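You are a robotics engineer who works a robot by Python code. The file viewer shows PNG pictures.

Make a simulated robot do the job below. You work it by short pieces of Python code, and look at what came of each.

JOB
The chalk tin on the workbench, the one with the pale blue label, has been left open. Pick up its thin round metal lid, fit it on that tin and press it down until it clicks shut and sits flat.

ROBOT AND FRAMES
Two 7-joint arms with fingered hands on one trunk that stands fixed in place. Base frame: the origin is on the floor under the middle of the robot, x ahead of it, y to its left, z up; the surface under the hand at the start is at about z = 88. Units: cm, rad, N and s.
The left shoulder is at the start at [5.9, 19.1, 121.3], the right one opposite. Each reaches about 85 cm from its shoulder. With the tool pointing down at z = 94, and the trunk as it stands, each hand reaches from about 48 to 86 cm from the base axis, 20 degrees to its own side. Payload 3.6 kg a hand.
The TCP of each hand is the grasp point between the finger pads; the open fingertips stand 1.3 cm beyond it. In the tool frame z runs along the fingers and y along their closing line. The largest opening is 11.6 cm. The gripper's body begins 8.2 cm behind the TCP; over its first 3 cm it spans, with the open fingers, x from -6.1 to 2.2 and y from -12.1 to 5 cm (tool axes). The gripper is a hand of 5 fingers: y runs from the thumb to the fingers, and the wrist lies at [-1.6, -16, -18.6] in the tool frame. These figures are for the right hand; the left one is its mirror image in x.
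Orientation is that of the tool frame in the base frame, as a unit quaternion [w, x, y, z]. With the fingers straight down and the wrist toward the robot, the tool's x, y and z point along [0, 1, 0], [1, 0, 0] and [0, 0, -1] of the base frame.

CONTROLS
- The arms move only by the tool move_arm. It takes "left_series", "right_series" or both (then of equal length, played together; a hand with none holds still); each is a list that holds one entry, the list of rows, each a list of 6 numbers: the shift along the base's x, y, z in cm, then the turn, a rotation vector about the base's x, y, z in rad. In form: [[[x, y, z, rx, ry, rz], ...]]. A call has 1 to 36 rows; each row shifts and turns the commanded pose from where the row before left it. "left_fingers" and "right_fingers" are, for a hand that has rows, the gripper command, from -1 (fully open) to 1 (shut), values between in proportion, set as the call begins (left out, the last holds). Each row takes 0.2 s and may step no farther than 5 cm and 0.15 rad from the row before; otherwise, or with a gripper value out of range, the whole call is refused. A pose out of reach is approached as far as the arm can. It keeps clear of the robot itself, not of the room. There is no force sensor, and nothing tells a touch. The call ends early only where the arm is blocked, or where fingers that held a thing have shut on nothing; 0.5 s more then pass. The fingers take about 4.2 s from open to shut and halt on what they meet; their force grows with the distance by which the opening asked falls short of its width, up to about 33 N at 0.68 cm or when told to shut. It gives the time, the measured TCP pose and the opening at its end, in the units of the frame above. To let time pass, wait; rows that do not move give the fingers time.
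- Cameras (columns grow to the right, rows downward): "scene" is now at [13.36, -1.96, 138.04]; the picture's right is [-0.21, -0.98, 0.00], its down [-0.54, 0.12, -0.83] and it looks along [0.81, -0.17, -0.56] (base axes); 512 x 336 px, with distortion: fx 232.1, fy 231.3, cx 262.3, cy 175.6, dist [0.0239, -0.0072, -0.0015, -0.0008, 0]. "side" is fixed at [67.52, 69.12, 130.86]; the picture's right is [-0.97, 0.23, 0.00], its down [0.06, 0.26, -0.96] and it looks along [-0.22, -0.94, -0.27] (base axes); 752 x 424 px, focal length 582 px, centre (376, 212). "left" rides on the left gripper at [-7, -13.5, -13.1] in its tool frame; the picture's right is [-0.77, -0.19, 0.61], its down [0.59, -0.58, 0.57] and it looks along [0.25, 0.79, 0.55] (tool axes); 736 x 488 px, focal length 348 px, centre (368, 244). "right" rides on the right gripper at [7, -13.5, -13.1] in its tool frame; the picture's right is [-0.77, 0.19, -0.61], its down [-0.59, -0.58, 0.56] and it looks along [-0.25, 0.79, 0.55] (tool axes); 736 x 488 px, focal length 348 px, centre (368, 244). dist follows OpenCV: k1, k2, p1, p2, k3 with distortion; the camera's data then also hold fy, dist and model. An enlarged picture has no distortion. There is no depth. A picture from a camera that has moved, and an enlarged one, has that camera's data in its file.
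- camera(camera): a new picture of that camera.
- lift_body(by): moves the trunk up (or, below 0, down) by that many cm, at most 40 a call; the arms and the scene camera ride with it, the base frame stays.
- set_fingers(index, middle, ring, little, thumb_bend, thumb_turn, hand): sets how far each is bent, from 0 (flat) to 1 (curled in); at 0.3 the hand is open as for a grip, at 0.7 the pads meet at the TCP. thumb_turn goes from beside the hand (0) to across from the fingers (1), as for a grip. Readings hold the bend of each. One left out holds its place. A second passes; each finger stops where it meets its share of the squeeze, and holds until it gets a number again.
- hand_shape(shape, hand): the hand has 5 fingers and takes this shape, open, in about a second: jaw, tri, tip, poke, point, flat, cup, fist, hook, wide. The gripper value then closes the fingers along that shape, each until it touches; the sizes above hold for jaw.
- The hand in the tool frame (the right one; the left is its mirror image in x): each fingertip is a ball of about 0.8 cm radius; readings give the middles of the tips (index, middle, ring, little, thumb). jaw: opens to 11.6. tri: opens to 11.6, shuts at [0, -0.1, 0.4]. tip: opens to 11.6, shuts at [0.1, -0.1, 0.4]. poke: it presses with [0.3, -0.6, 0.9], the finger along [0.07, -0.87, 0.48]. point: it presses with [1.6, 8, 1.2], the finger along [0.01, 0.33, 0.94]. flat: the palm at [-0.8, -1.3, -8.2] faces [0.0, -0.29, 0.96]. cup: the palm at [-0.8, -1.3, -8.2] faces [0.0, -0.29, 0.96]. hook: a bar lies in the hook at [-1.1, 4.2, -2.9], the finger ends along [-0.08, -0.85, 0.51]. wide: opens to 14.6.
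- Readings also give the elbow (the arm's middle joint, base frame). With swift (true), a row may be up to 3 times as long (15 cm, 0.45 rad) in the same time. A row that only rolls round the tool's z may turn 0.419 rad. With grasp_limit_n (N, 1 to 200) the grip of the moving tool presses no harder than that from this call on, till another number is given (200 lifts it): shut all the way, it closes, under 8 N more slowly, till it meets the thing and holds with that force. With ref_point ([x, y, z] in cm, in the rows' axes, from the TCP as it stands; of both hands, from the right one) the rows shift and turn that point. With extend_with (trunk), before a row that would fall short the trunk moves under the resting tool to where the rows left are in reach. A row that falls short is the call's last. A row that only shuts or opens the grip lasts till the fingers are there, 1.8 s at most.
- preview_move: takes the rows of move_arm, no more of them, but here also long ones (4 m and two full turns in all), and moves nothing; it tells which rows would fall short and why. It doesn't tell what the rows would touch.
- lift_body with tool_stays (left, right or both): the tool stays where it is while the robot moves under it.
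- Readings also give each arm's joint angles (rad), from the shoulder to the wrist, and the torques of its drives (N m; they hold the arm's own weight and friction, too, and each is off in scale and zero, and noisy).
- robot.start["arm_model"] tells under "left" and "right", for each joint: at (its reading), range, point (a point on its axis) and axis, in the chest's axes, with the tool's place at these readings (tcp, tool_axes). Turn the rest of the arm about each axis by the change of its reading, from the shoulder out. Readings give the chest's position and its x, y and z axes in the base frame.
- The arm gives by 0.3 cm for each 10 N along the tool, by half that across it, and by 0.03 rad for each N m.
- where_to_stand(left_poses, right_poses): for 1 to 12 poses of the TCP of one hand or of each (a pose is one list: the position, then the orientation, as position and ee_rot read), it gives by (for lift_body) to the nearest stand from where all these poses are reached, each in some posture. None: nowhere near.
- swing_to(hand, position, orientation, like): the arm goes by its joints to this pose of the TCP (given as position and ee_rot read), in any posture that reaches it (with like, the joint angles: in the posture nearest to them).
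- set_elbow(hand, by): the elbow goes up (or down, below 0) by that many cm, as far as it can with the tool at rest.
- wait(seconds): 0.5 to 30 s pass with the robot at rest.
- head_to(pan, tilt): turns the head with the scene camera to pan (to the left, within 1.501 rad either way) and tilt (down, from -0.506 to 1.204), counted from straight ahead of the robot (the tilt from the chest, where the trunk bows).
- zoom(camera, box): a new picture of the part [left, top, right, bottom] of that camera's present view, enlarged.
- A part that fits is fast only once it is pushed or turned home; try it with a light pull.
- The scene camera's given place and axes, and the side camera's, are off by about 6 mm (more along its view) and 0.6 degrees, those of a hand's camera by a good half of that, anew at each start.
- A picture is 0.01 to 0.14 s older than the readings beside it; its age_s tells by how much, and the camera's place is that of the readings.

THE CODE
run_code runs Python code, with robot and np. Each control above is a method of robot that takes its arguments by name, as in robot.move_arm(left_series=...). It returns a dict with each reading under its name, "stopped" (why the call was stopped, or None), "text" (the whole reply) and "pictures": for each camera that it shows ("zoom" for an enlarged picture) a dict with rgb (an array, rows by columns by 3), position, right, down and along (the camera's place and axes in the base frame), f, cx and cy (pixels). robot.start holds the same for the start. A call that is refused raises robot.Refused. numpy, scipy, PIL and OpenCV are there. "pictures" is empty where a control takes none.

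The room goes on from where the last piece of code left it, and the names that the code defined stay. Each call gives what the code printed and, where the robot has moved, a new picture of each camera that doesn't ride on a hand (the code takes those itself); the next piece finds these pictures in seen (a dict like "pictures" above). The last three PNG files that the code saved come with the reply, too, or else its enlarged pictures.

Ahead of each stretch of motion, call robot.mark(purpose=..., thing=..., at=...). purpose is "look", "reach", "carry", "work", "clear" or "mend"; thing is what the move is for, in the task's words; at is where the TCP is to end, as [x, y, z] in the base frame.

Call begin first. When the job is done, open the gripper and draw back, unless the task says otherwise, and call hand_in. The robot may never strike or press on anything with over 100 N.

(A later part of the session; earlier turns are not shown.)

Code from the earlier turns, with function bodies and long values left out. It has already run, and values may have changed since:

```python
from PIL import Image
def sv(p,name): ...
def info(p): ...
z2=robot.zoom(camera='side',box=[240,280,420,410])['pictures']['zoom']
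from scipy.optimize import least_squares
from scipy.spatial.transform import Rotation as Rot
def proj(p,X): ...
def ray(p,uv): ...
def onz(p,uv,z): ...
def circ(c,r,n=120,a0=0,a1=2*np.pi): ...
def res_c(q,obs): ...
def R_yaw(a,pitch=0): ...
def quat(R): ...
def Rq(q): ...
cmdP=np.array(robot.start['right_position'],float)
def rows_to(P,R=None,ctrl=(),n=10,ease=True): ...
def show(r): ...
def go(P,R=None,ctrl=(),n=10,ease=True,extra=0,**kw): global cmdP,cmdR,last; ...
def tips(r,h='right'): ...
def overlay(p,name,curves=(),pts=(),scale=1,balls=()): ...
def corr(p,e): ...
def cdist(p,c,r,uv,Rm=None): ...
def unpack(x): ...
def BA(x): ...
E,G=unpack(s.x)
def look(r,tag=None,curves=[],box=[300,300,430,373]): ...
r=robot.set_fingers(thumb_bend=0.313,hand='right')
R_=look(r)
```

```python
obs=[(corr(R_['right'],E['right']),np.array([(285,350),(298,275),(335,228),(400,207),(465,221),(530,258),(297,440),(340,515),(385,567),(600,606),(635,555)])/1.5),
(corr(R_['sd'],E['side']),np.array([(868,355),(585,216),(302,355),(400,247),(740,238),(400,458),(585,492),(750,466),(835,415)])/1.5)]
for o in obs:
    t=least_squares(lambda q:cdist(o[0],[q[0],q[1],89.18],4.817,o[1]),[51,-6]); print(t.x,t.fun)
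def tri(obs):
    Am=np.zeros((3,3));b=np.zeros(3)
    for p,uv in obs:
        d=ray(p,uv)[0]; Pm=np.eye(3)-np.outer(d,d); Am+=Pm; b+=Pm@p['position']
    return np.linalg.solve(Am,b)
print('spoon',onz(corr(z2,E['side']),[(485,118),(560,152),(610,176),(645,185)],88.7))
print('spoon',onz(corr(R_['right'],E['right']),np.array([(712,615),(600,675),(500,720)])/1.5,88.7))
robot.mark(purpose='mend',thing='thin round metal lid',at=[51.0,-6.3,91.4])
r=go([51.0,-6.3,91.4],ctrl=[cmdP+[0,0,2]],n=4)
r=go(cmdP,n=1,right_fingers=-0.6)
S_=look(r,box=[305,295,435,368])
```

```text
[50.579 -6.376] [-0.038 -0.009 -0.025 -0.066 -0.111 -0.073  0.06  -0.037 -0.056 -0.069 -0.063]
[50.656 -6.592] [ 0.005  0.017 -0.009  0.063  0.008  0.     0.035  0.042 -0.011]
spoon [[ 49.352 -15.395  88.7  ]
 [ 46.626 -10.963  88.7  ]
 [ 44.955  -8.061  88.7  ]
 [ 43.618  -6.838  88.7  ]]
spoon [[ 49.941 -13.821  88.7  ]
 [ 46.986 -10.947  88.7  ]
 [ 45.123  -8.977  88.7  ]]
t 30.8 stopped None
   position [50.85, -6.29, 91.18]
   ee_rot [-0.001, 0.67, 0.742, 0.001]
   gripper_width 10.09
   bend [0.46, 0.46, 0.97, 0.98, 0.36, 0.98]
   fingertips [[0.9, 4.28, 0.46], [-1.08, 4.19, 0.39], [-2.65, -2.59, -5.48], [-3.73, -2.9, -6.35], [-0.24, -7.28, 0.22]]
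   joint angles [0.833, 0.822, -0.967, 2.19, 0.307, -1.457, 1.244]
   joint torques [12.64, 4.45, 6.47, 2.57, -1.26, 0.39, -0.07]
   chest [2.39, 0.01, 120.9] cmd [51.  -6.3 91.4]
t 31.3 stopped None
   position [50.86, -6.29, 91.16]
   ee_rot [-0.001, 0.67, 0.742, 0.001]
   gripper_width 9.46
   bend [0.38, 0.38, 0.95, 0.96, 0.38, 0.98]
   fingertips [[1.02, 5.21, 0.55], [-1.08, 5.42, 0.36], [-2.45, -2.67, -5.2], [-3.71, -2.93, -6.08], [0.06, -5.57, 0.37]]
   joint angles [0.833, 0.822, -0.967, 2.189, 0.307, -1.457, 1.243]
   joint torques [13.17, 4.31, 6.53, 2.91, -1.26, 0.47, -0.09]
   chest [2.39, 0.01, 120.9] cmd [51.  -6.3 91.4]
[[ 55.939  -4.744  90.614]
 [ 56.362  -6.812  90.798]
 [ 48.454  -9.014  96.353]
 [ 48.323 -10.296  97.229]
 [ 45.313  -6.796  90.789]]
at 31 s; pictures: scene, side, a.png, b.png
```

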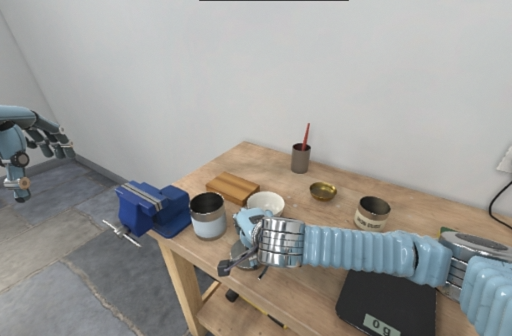

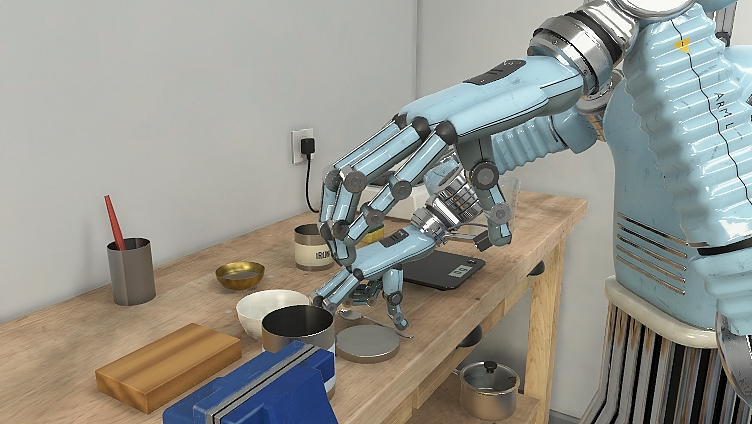

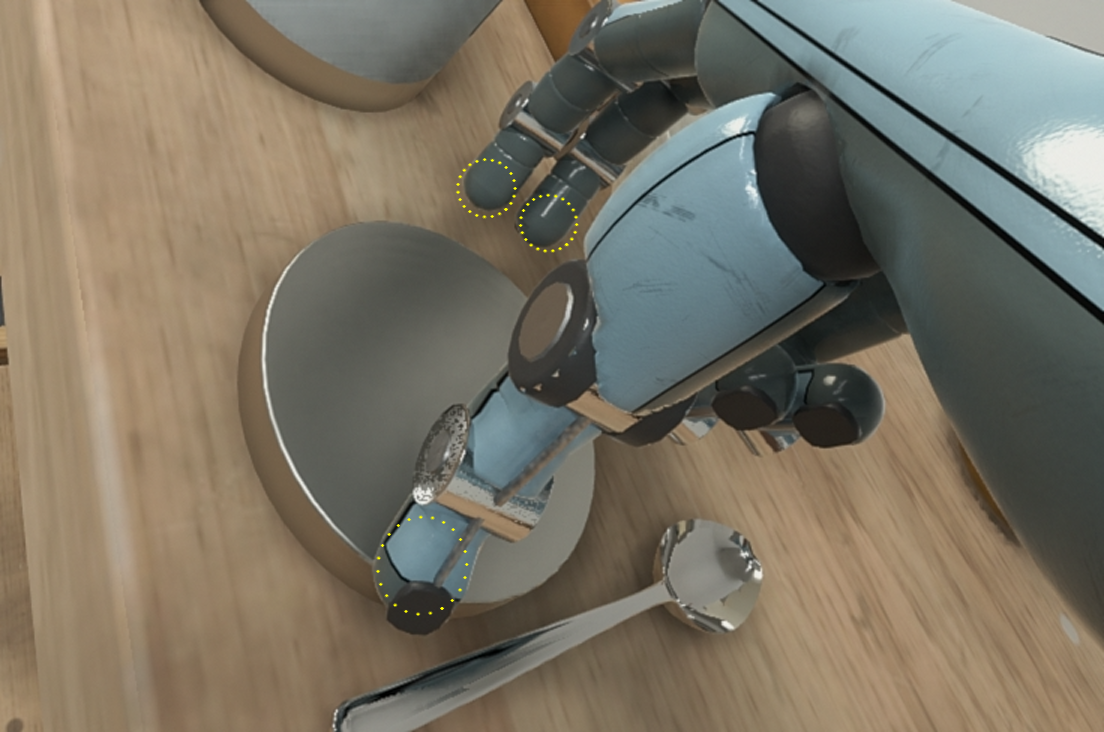

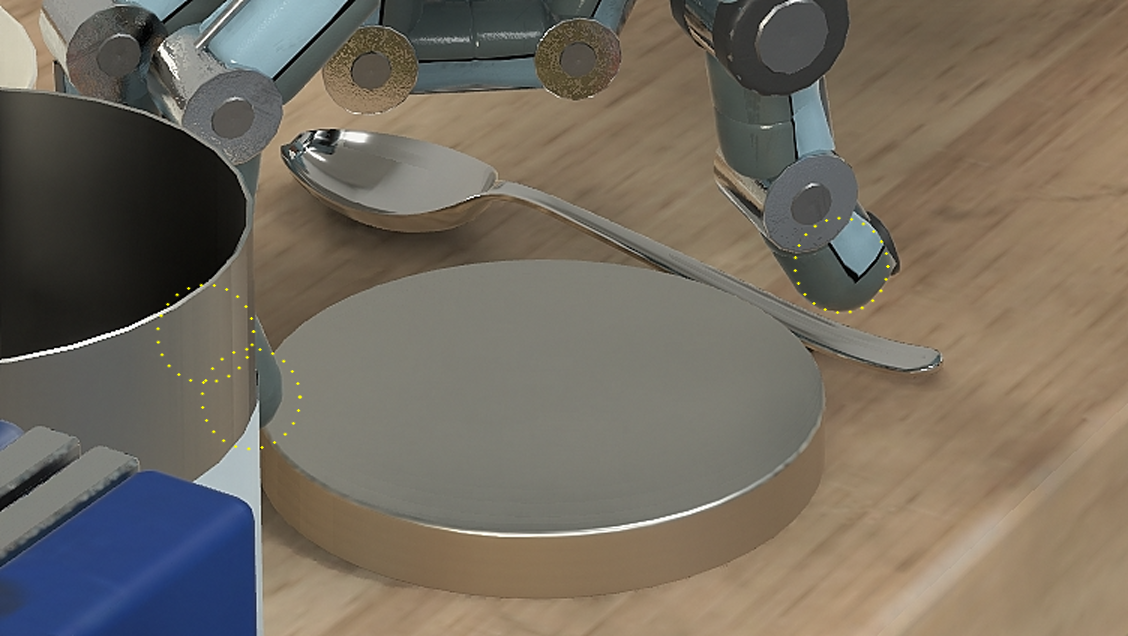

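```python
print('spoon end',tri([(corr(S_['right'],E['right']),np.array([340,724])/1.5),(corr(S_['sd'],E['side']),np.array([938,362])/1.5)]))
print('spoon neck',tri([(corr(S_['right'],E['right']),np.array([660,594])/1.5),(corr(S_['sd'],E['side']),np.array([500,187])/1.5)]))
r=robot.set_fingers(index=0.235,middle=0.235,thumb_bend=0.53,hand='right'); show(r)
T_=look(r,box=[280,280,430,365])
```

```text
spoon end [43.347 -7.444 88.396]
spoon neck [ 49.706 -13.965  89.218]
t 32.6 stopped None
   position [50.85, -6.28, 91.17]
   ee_rot [-0.001, 0.67, 0.742, 0.001]
   gripper_width 9.23
   bend [0.3, 0.29, 0.95, 0.96, 0.26, 0.99]
   fingertips [[0.93, 6.7, 0.11], [-1.03, 6.9, 0.18], [-2.4, -2.67, -5.09], [-3.69, -2.88, -6.07], [0.06, -3.98, 0.72]]
   joint angles [0.833, 0.822, -0.967, 2.189, 0.307, -1.457, 1.243]
   joint torques [13.03, 4.73, 6.64, 2.82, -1.23, 0.42, -0.08]
   chest [2.38, 0.01, 120.9] cmd [51.  -6.3 91.4]
[[ 57.421  -4.673  91.064]
 [ 57.819  -6.602  90.988]
 [ 48.439  -8.954  96.253]
 [ 48.361 -10.261  97.229]
 [ 46.884  -6.623  90.45 ]]
at 33 s; pictures: scene, side, a.png, b.png
```

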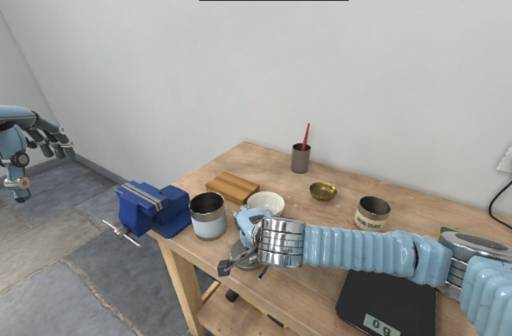

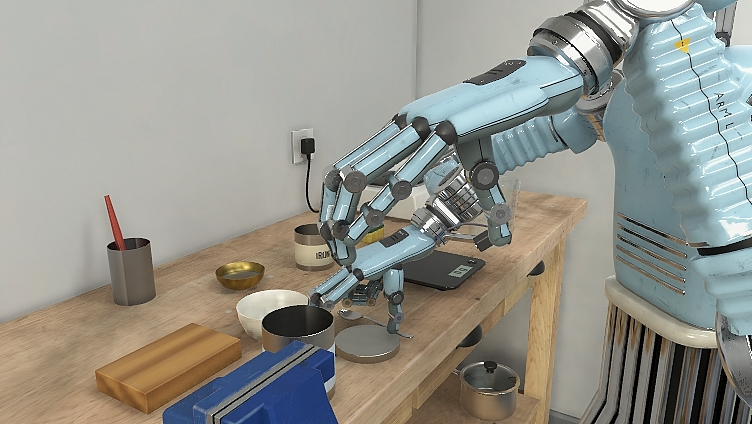

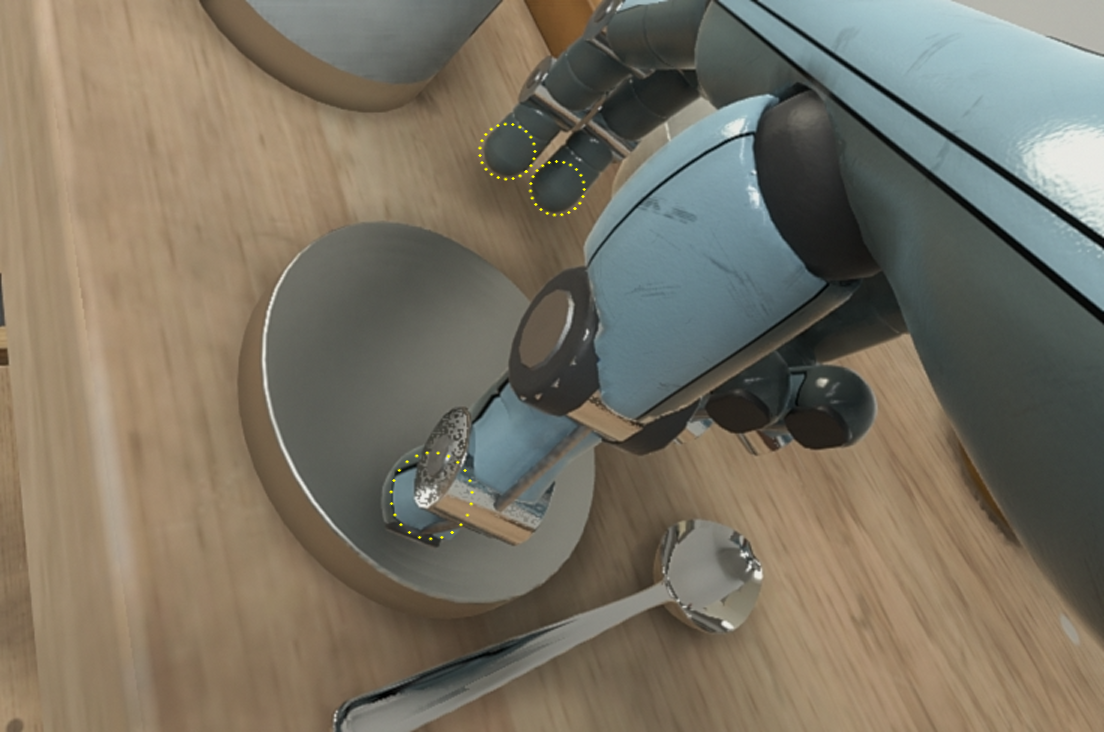

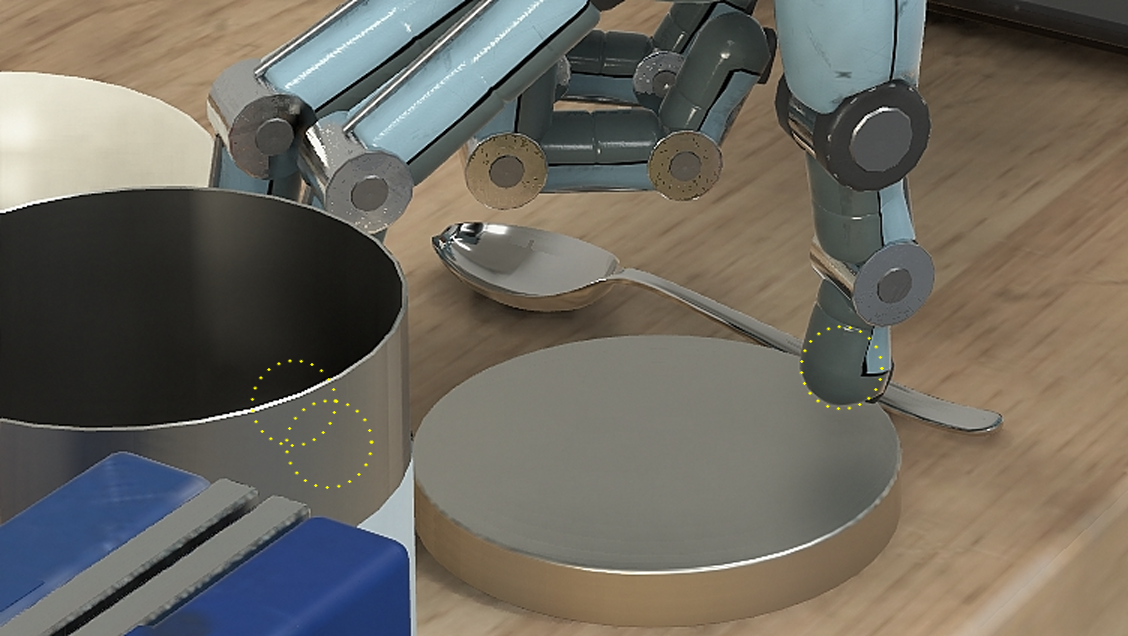

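```python
r=robot.wait(seconds=1.0); show(r)
U_=look(r,box=[280,280,430,365])
```

```text
t 33.6 stopped None
   position [50.86, -6.28, 91.17]
   ee_rot [-0.001, 0.67, 0.742, 0.001]
   gripper_width 9.56
   bend [0.27, 0.26, 0.95, 0.96, 0.27, 0.99]
   fingertips [[0.96, 7.26, -0.02], [-0.97, 7.52, 0.21], [-2.4, -2.67, -5.09], [-3.69, -2.88, -6.07], [0.16, -3.82, 0.7]]
   joint angles [0.833, 0.822, -0.967, 2.189, 0.307, -1.457, 1.243]
   joint torques [13.08, 4.56, 6.49, 2.93, -1.25, 0.44, -0.11]
   chest [2.38, 0.01, 120.9] cmd [51.  -6.3 91.4]
[[ 57.985  -4.587  91.194]
 [ 58.44   -6.479  90.958]
 [ 48.449  -8.954  96.253]
 [ 48.371 -10.261  97.229]
 [ 47.043  -6.507  90.47 ]]
at 34 s; pictures: scene, side, a.png, b.png
```

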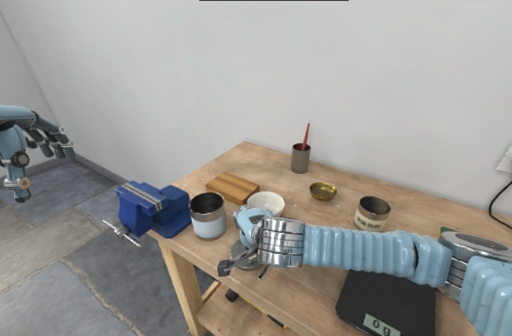

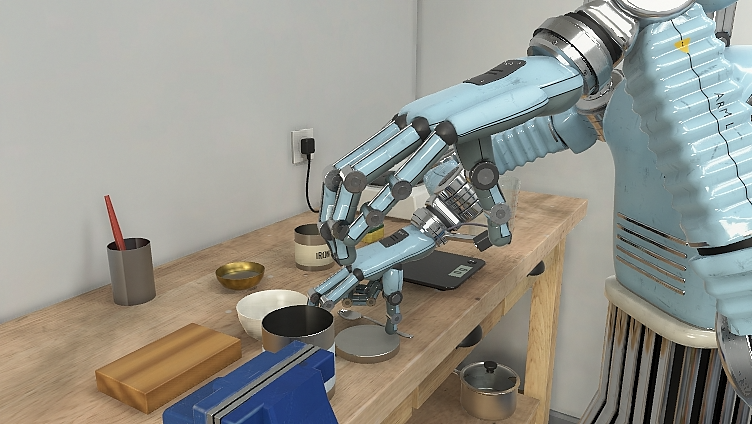

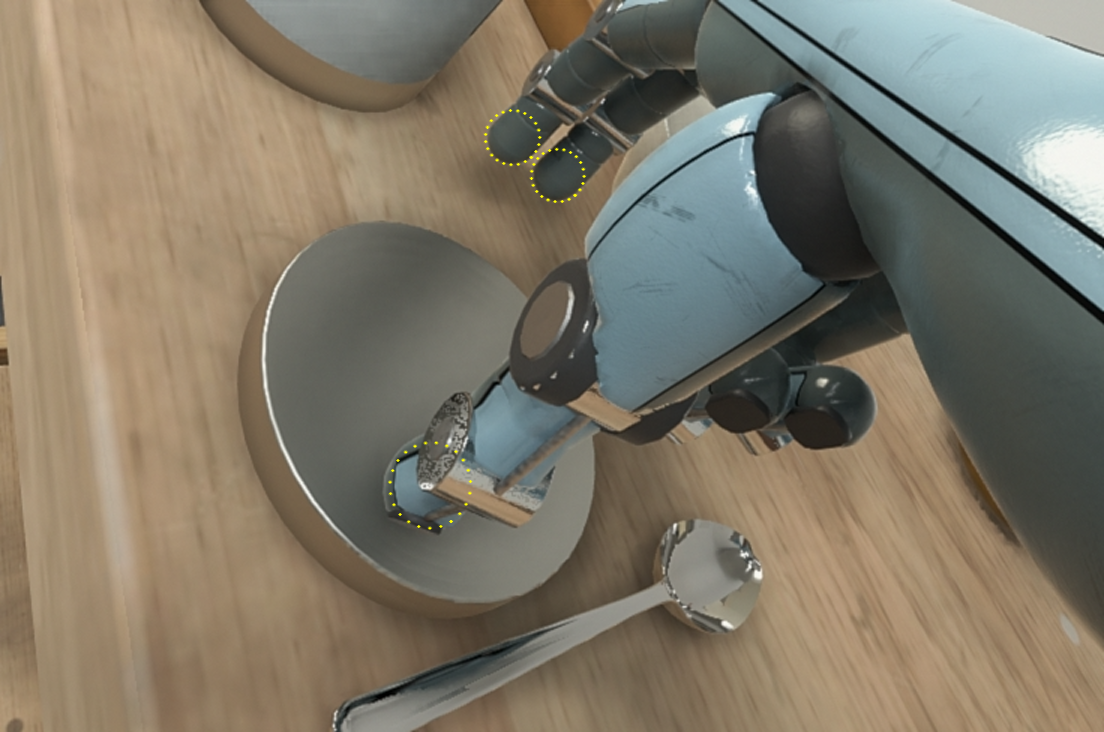

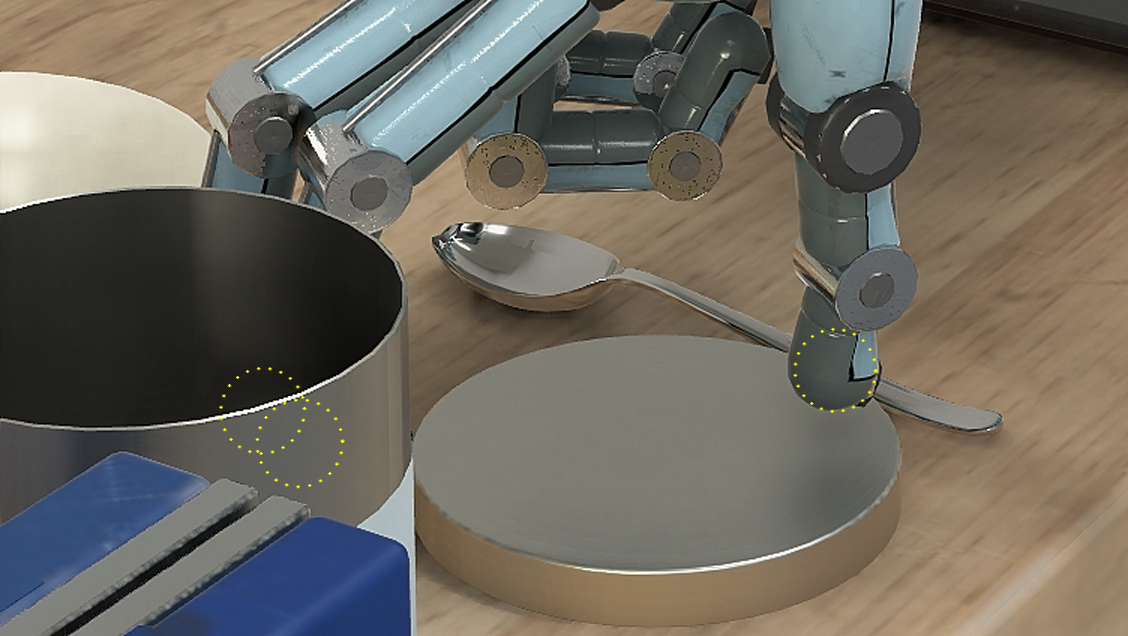

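```python
lidc=np.array([50.6,-6.45])
Rg=R_yaw(-12,3); print(Rg)
Pt=np.r_[lidc-2.1*Rg[:2,1],91.6]
rows=rows_to(Pt,Rg,n=3)+[[0,0,-2.2,0,0,0],[0,0,12,0,0,0],[11,9.1,0,0,0,0],[0,0,-3,0,0,0]]
pv=robot.preview_move(right_series=[rows]); print(pv['text'])
if 'every row is in reach' in pv['text']:
    robot.mark(purpose='mend',thing='thin round metal lid',at=[48.5,-6.0,89.5])
    r=go(Pt,Rg,n=6)
    V_=look(r,box=[290,280,440,365])
```

```text
[[ 0.208  0.977 -0.051]
 [ 0.978 -0.208  0.011]
 [ 0.    -0.052 -0.999]]
every row is in reach
right fingertips at the last pose, as now bent (base frame): [[66.7, 2.4, 98.0], [66.5, 0.5, 97.7], [56.5, 1.1, 103.6], [56.1, -0.1, 104.5], [55.7, 4.0, 97.9]]
t 35.3 stopped None
   position [48.29, -6.15, 91.7]
   ee_rot [-0.022, 0.779, 0.627, -0.016]
   gripper_width 9.88
   bend [0.23, 0.23, 0.95, 0.96, 0.36, 0.99]
   fingertips [[0.88, 7.88, -0.09], [-0.97, 8.17, 0.19], [-2.4, -2.67, -5.09], [-3.69, -2.88, -6.07], [0.18, -3.43, 0.66]]
   joint angles [0.853, 0.634, -0.962, 2.19, 0.237, -1.868, 1.447]
   joint torques [13.52, 2.93, 5.62, 2.74, -1.14, 0.23, -0.12]
   chest [2.38, 0.01, 120.9] cmd [48.55 -6.01 91.6 ]
[[56.17  -6.973 91.364]
 [56.042 -8.838 91.064]
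 [45.44  -7.997 96.921]
 [45.01  -9.226 97.908]
 [44.948 -5.233 91.228]]
at 35 s; pictures: scene, side, a.png, b.png
```

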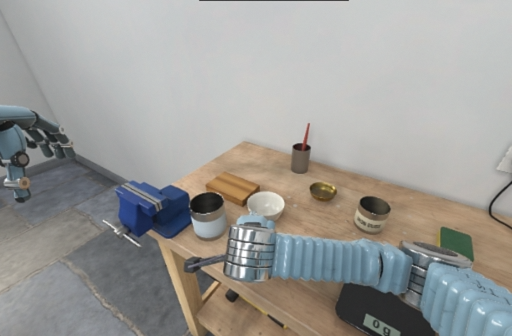

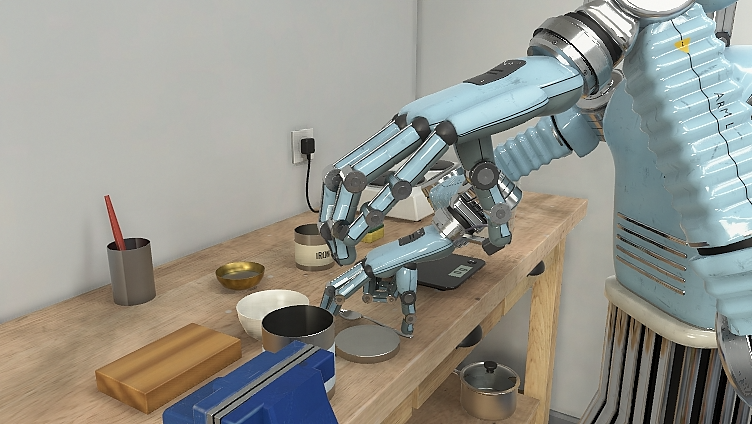

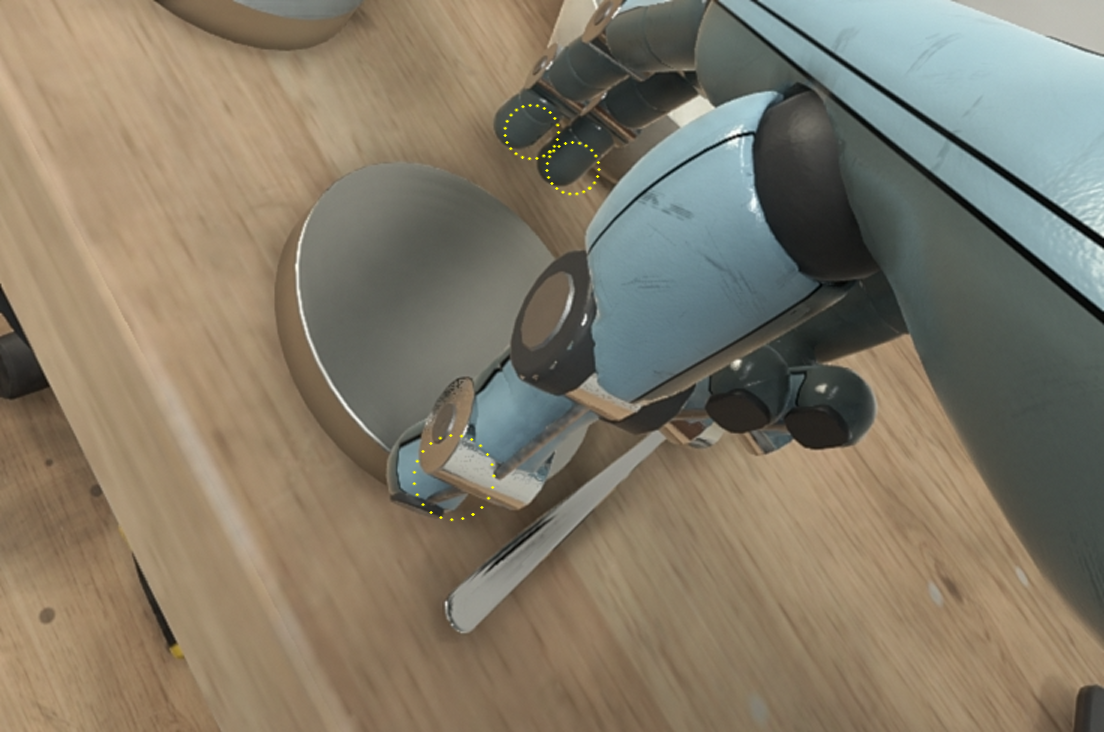

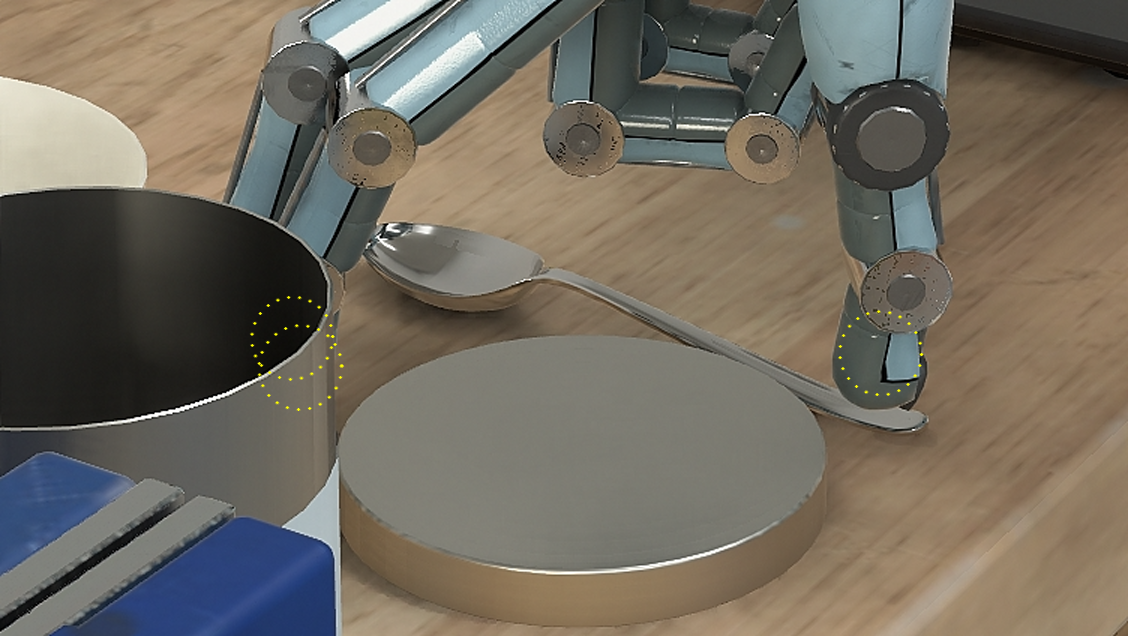

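```python
print('thumb tri',tri([(corr(V_['right'],E['right']),np.array([429,475])/1.5),(corr(V_['sd'],E['side']),np.array([879,362])/1.5)]), tips(V_['r'])[4])
r=robot.set_fingers(index=0.205,middle=0.205,hand='right'); show(r)
cvl=[circ([*lidc,89.18],4.817,90),circ([*lidc,88],4.817,90)]
W_=look(r,curves=cvl,box=[290,280,440,365])
```

```text
thumb tri [44.991 -4.832 91.128] [44.948 -5.233 91.228]
t 36.2 stopped None
   position [48.29, -6.16, 91.7]
   ee_rot [-0.021, 0.778, 0.628, -0.016]
   gripper_width 10.28
   bend [0.2, 0.2, 0.95, 0.96, 0.36, 0.99]
   fingertips [[1.05, 8.43, -0.54], [-0.97, 8.85, 0.04], [-2.4, -2.67, -5.09], [-3.69, -2.88, -6.07], [0.21, -3.27, 0.74]]
   joint angles [0.853, 0.634, -0.962, 2.19, 0.237, -1.868, 1.445]
   joint torques [13.05, 3.63, 5.63, 3.02, -1.22, 0.16, -0.09]
   chest [2.38, 0.02, 120.9] cmd [48.55 -6.01 91.6 ]
[[56.768 -6.916 91.796]
 [56.722 -8.972 91.192]
 [45.438 -8.008 96.92 ]
 [45.011 -9.237 97.908]
 [45.104 -5.257 91.134]]
at 36 s; pictures: scene, side, a.png, b.png
```

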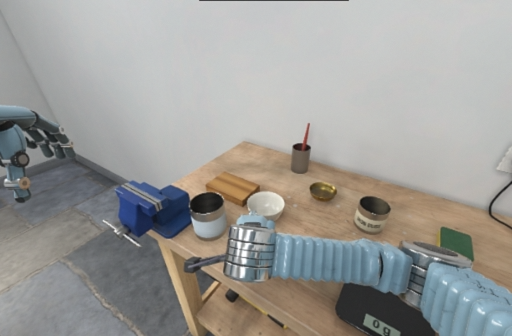

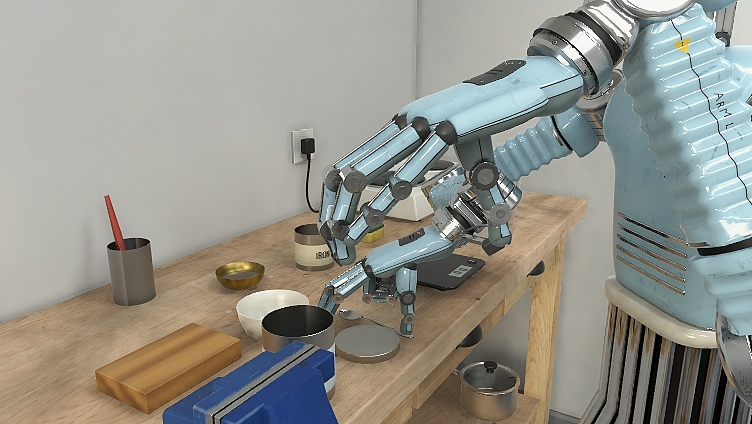

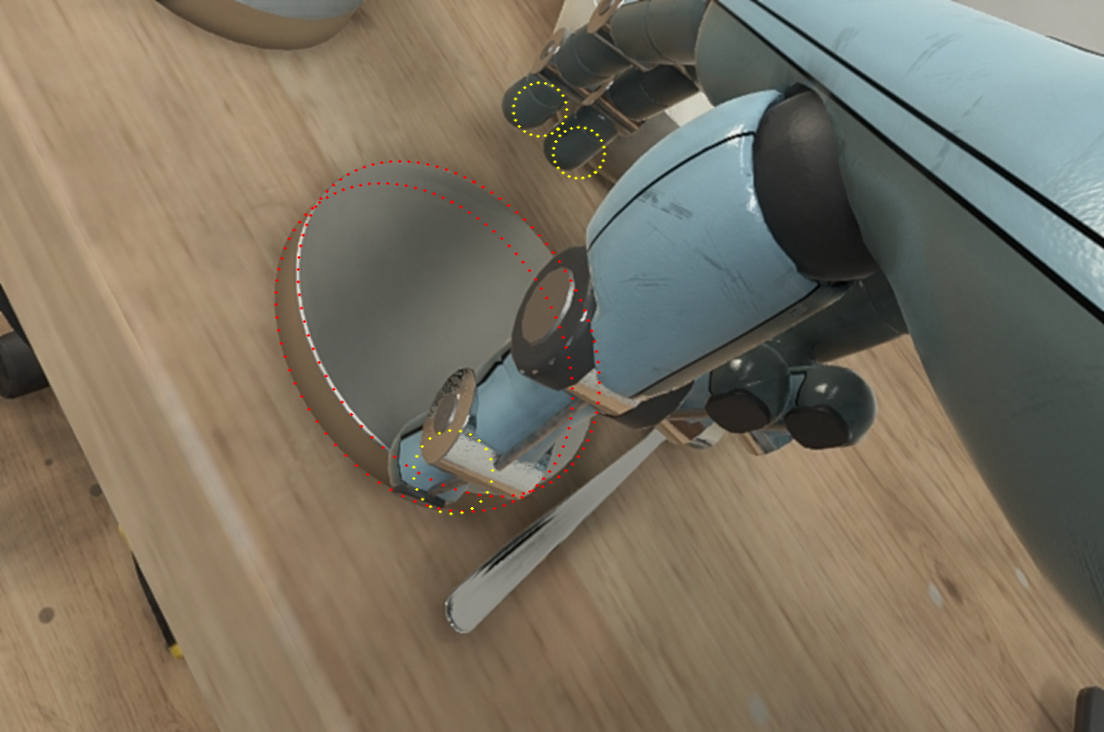

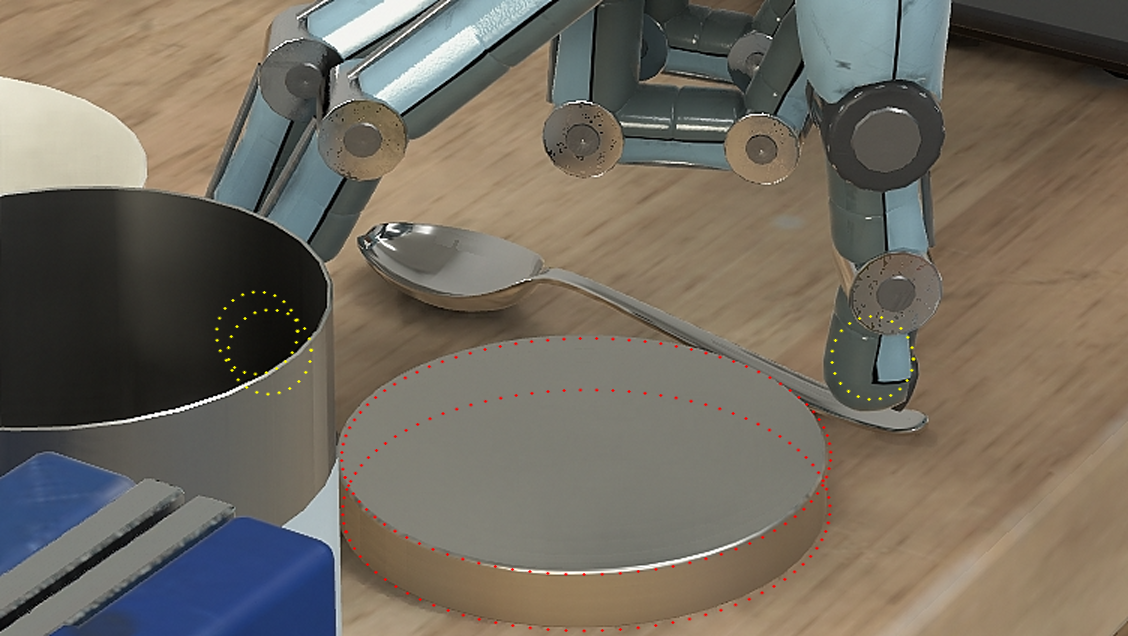

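```python
Rg=R_yaw(-12,2.8)@Rot.from_euler('y',-5,degrees=True).as_matrix(); print(Rg)
Pt=cmdP+[-0.33,-0.15,-1.2]
pv=robot.preview_move(right_series=[rows_to(Pt,Rg,n=2)+[[0,0,-1,0,0,0],[0,0,12,0,0,0],[11,9.1,0,0,0,0],[0,0,-3,0,0,0]]]); print(pv['text'])
if 'every row is in reach' in pv['text'] and Rg[2,0]<0:
    r=go(Pt,Rg,n=5)
    X_=look(r,curves=cvl,box=[300,300,430,373])
```

```text
[[ 0.203  0.977 -0.066]
 [ 0.975 -0.208 -0.075]
 [-0.087 -0.049 -0.995]]
every row is in reach
right fingertips at the last pose, as now bent (base frame): [[67.6, 2.1, 98.4], [67.6, 0.0, 97.9], [56.3, 1.4, 103.8], [56.0, 0.3, 104.8], [55.9, 3.7, 97.8]]
t 37.7 stopped None
   position [48.12, -6.24, 90.55]
   ee_rot [0.011, 0.775, 0.63, -0.05]
   gripper_width 10.01
   bend [0.2, 0.2, 0.95, 0.96, 0.7, 0.99]
   fingertips [[1.05, 8.43, -0.54], [-0.97, 8.85, 0.04], [-2.4, -2.67, -5.09], [-3.69, -2.88, -6.07], [0.29, -2.92, 0.75]]
   joint angles [0.887, 0.606, -1.033, 2.149, 0.215, -1.913, 1.428]
   joint torques [12.86, 3.67, 5.83, 2.98, -1.15, -0.01, -0.09]
   chest [2.37, 0.03, 120.96] cmd [48.22 -6.16 90.4 ]
[[56.606 -6.91  90.604]
 [56.573 -9.013 90.192]
 [45.351 -7.623 95.955]
 [44.948 -8.759 97.058]
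 [45.276 -5.415 89.912]]
at 38 s; pictures: scene, side, a.png, b.png
```

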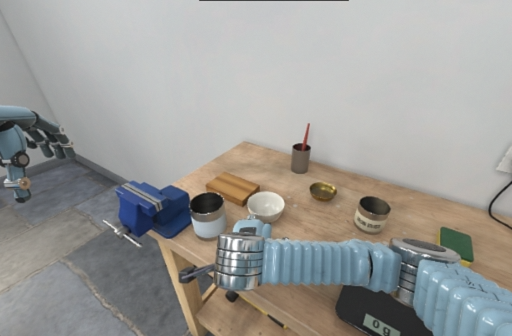

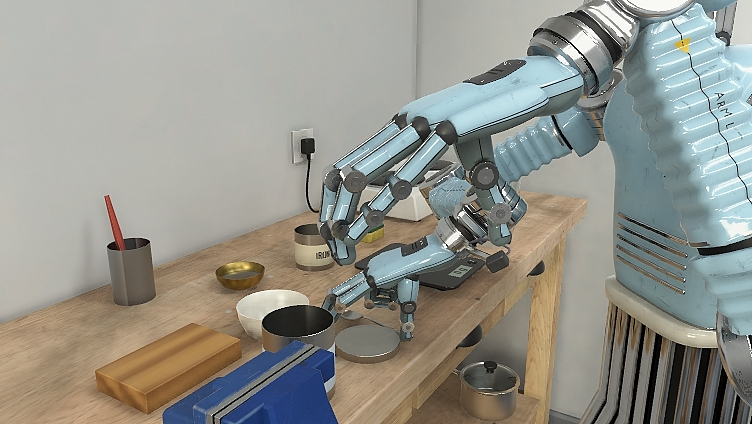

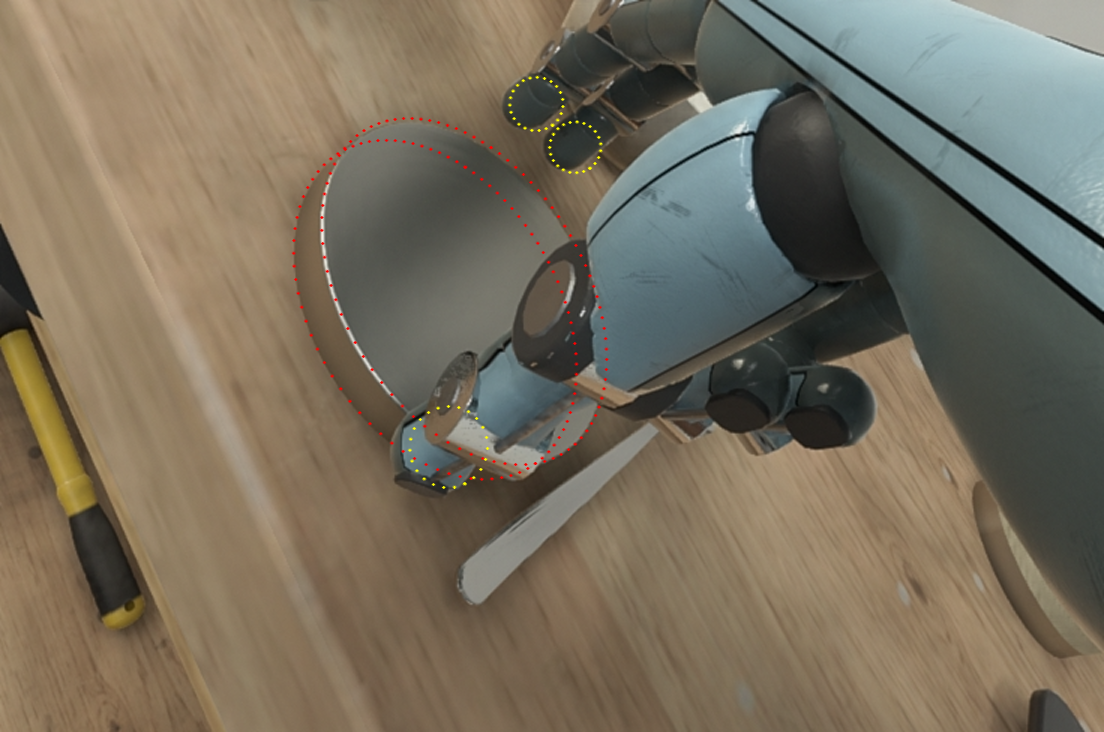

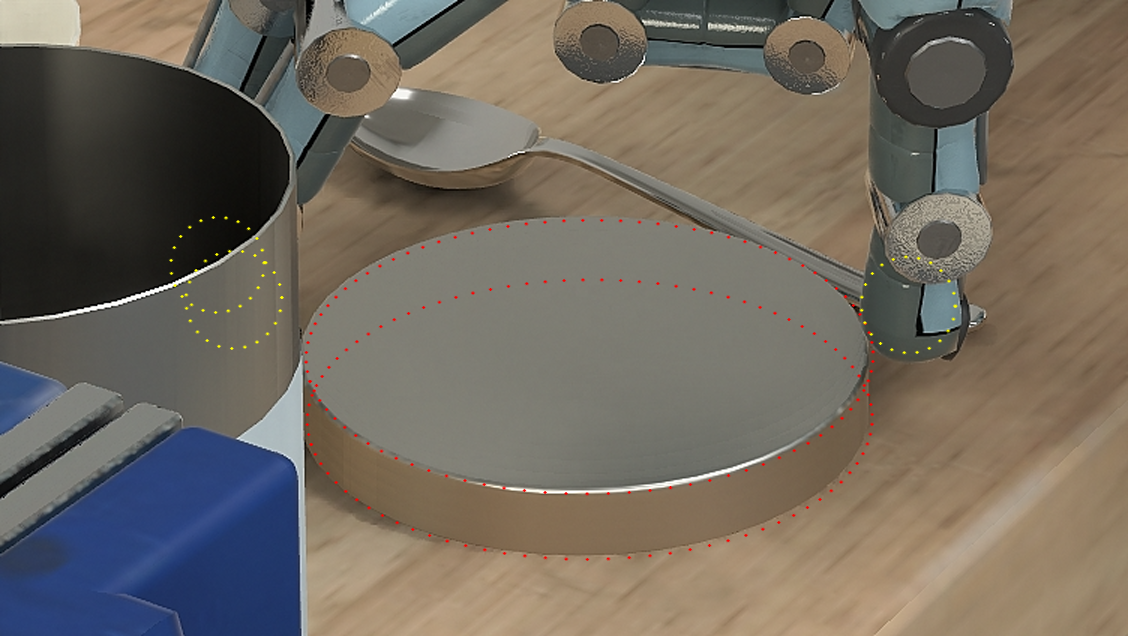

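```python
r=go(cmdP+[-0.45,0.05,-0.98],ctrl=[cmdP+[-0.6,0.08,0]],n=3); print(tips(r))
Y0=look(r,curves=cvl,box=[300,300,430,373]); Image.open('b.png').save('c.png')
r=robot.set_fingers(index=0.29,middle=0.29,hand='right'); show(r)
Y_=look(r,curves=cvl,box=[300,300,430,373])
```

```text
t 38.6 stopped None
   position [47.85, -6.19, 89.55]
   ee_rot [0.01, 0.776, 0.628, -0.05]
   gripper_width 9.83
   bend [0.2, 0.2, 0.95, 0.96, 0.7, 0.99]
   fingertips [[1.05, 8.43, -0.54], [-0.97, 8.85, 0.04], [-2.4, -2.67, -5.09], [-3.69, -2.88, -6.07], [0.28, -2.8, 0.8]]
   joint angles [0.866, 0.604, -1.049, 2.147, 0.192, -1.902, 1.436]
   joint torques [12.11, 2.97, 5.32, 2.69, -0.97, 0.09, -0.13]
   chest [2.34, 0.02, 120.96] cmd [47.77 -6.11 89.42]
[[56.333 -6.898 89.594]
 [56.29  -9.    89.179]
 [45.081 -7.568 94.956]
 [44.674 -8.704 96.058]
 [45.121 -5.391 88.861]]
[[56.333 -6.898 89.594]
 [56.29  -9.    89.179]
 [45.081 -7.568 94.956]
 [44.674 -8.704 96.058]
 [45.121 -5.391 88.861]]
t 39.6 stopped None
   position [47.84, -6.23, 89.56]
   ee_rot [0.011, 0.776, 0.629, -0.049]
   gripper_width 9.44
   bend [0.23, 0.23, 0.95, 0.96, 0.7, 0.99]
   fingertips [[1.05, 8.06, -0.24], [-0.96, 8.15, 0.39], [-2.4, -2.67, -5.09], [-3.69, -2.88, -6.07], [0.3, -2.85, 0.75]]
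   joint angles [0.866, 0.606, -1.051, 2.15, 0.188, -1.902, 1.438]
   joint torques [10.89, 3.26, 4.56, 2.95, -0.61, -0.14, -0.14]
   chest [2.36, 0.02, 120.95] cmd [47.77 -6.11 89.42]
[[55.944 -6.87  89.345]
 [55.582 -8.898 88.895]
 [45.058 -7.612 94.959]
 [44.65  -8.748 96.059]
 [45.07  -5.402 88.914]]
at 40 s; pictures: scene, side, c.png, a.png, b.png
```

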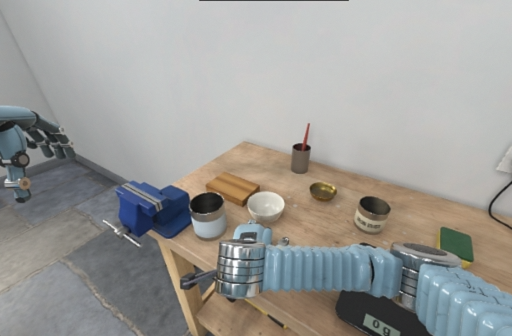

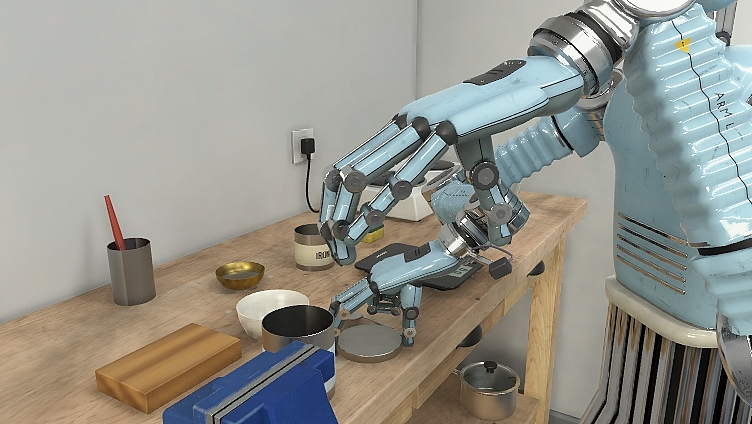

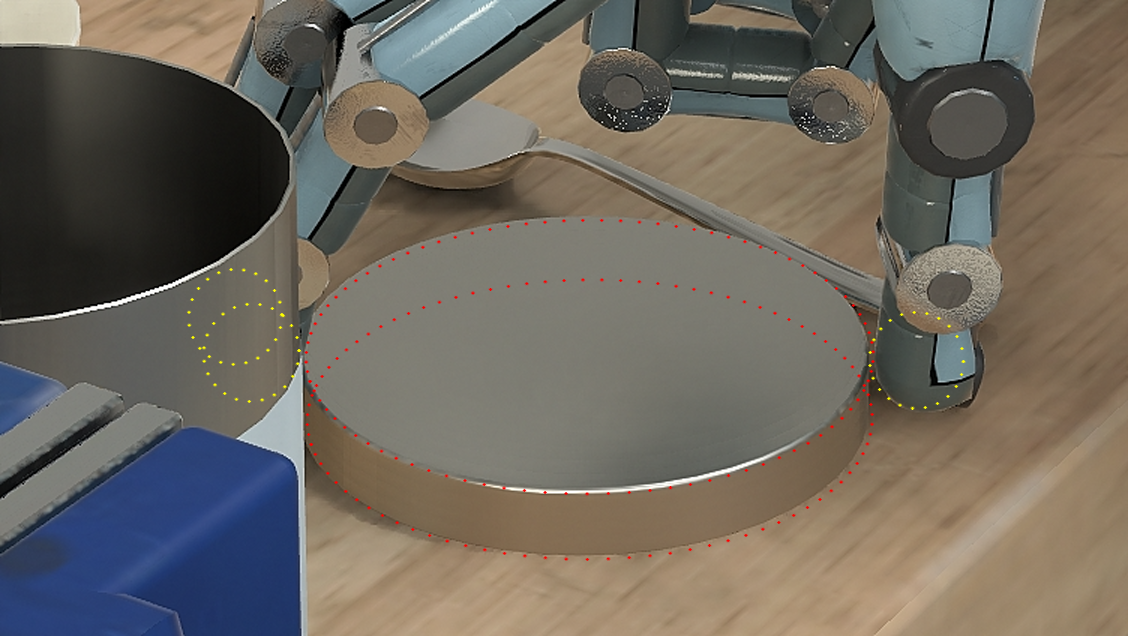

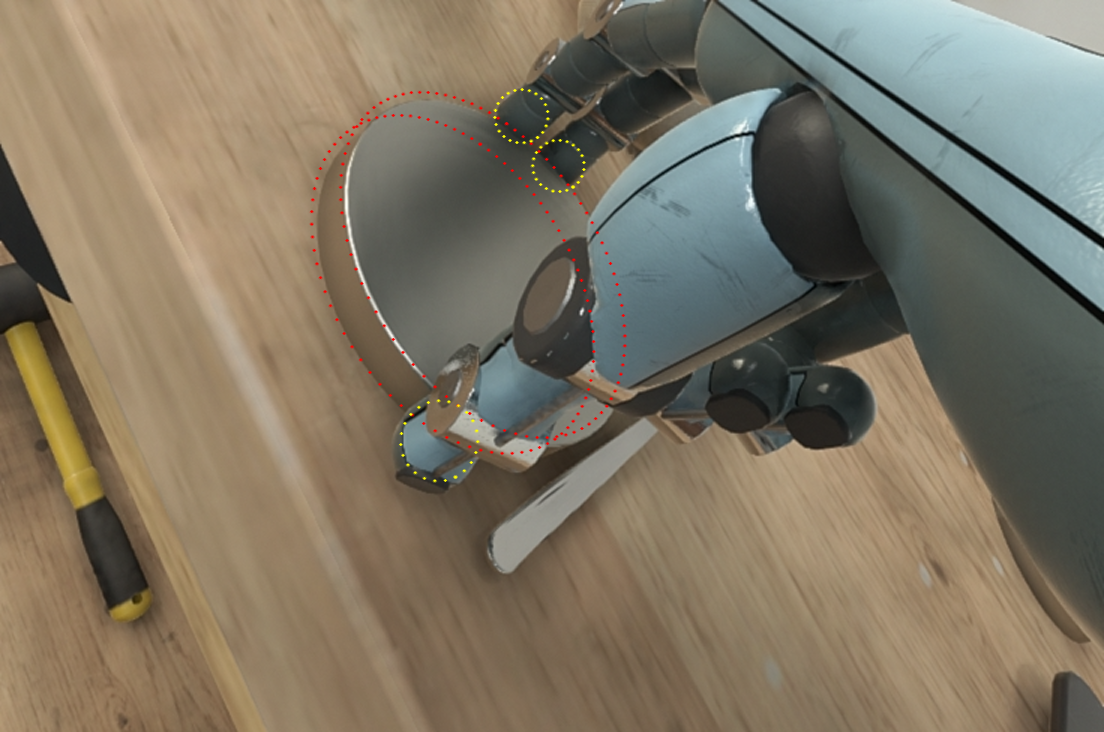

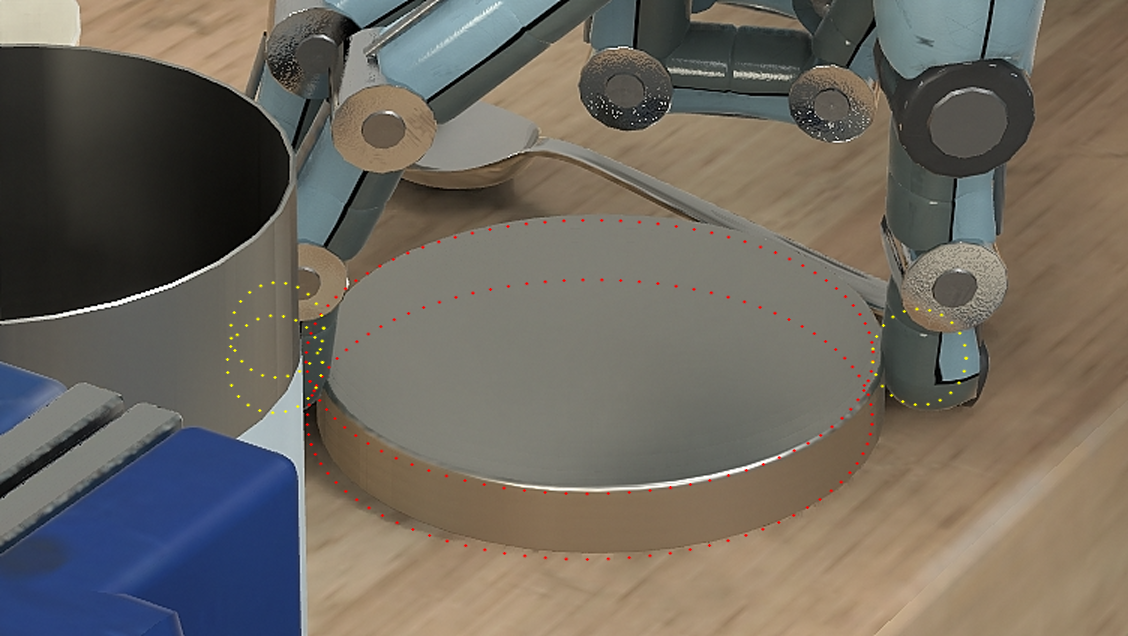

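```python
robot.mark(purpose='carry',thing='thin round metal lid',at=[59.0,3.1,98.7])
r=go(cmdP+[0,0,1.2],n=4)
dz=np.array(r['right_position'])-np.array(Y_['r']['right_position'])
cv3=[circ(np.array([50.42,-6.55,89.18])+dz,4.817,90),circ(np.array([50.42,-6.55,88])+dz,4.817,90)]
Z_=look(r,curves=cv3,box=[300,300,430,373])
```

```text
t 40.7 stopped None
   position [47.63, -6.17, 90.73]
   ee_rot [0.009, 0.776, 0.629, -0.05]
   gripper_width 9.5
   bend [0.23, 0.24, 0.95, 0.96, 0.7, 0.99]
   fingertips [[0.99, 7.87, -0.05], [-0.94, 7.98, 0.52], [-2.4, -2.67, -5.09], [-3.69, -2.88, -6.07], [0.21, -3.09, 0.82]]
   joint angles [0.88, 0.602, -1.03, 2.166, 0.209, -1.93, 1.426]
   joint torques [13.12, 2.62, 5.86, 2.91, -1.2, -0.03, -0.12]
   chest [2.37, 0.02, 120.95] cmd [47.77 -6.11 90.62]
[[55.522 -6.845 90.307]
 [55.198 -8.793 89.906]
 [44.87  -7.561 96.138]
 [44.466 -8.7   97.238]
 [44.6   -5.383 90.047]]
at 41 s; pictures: scene, side, a.png, b.png
```

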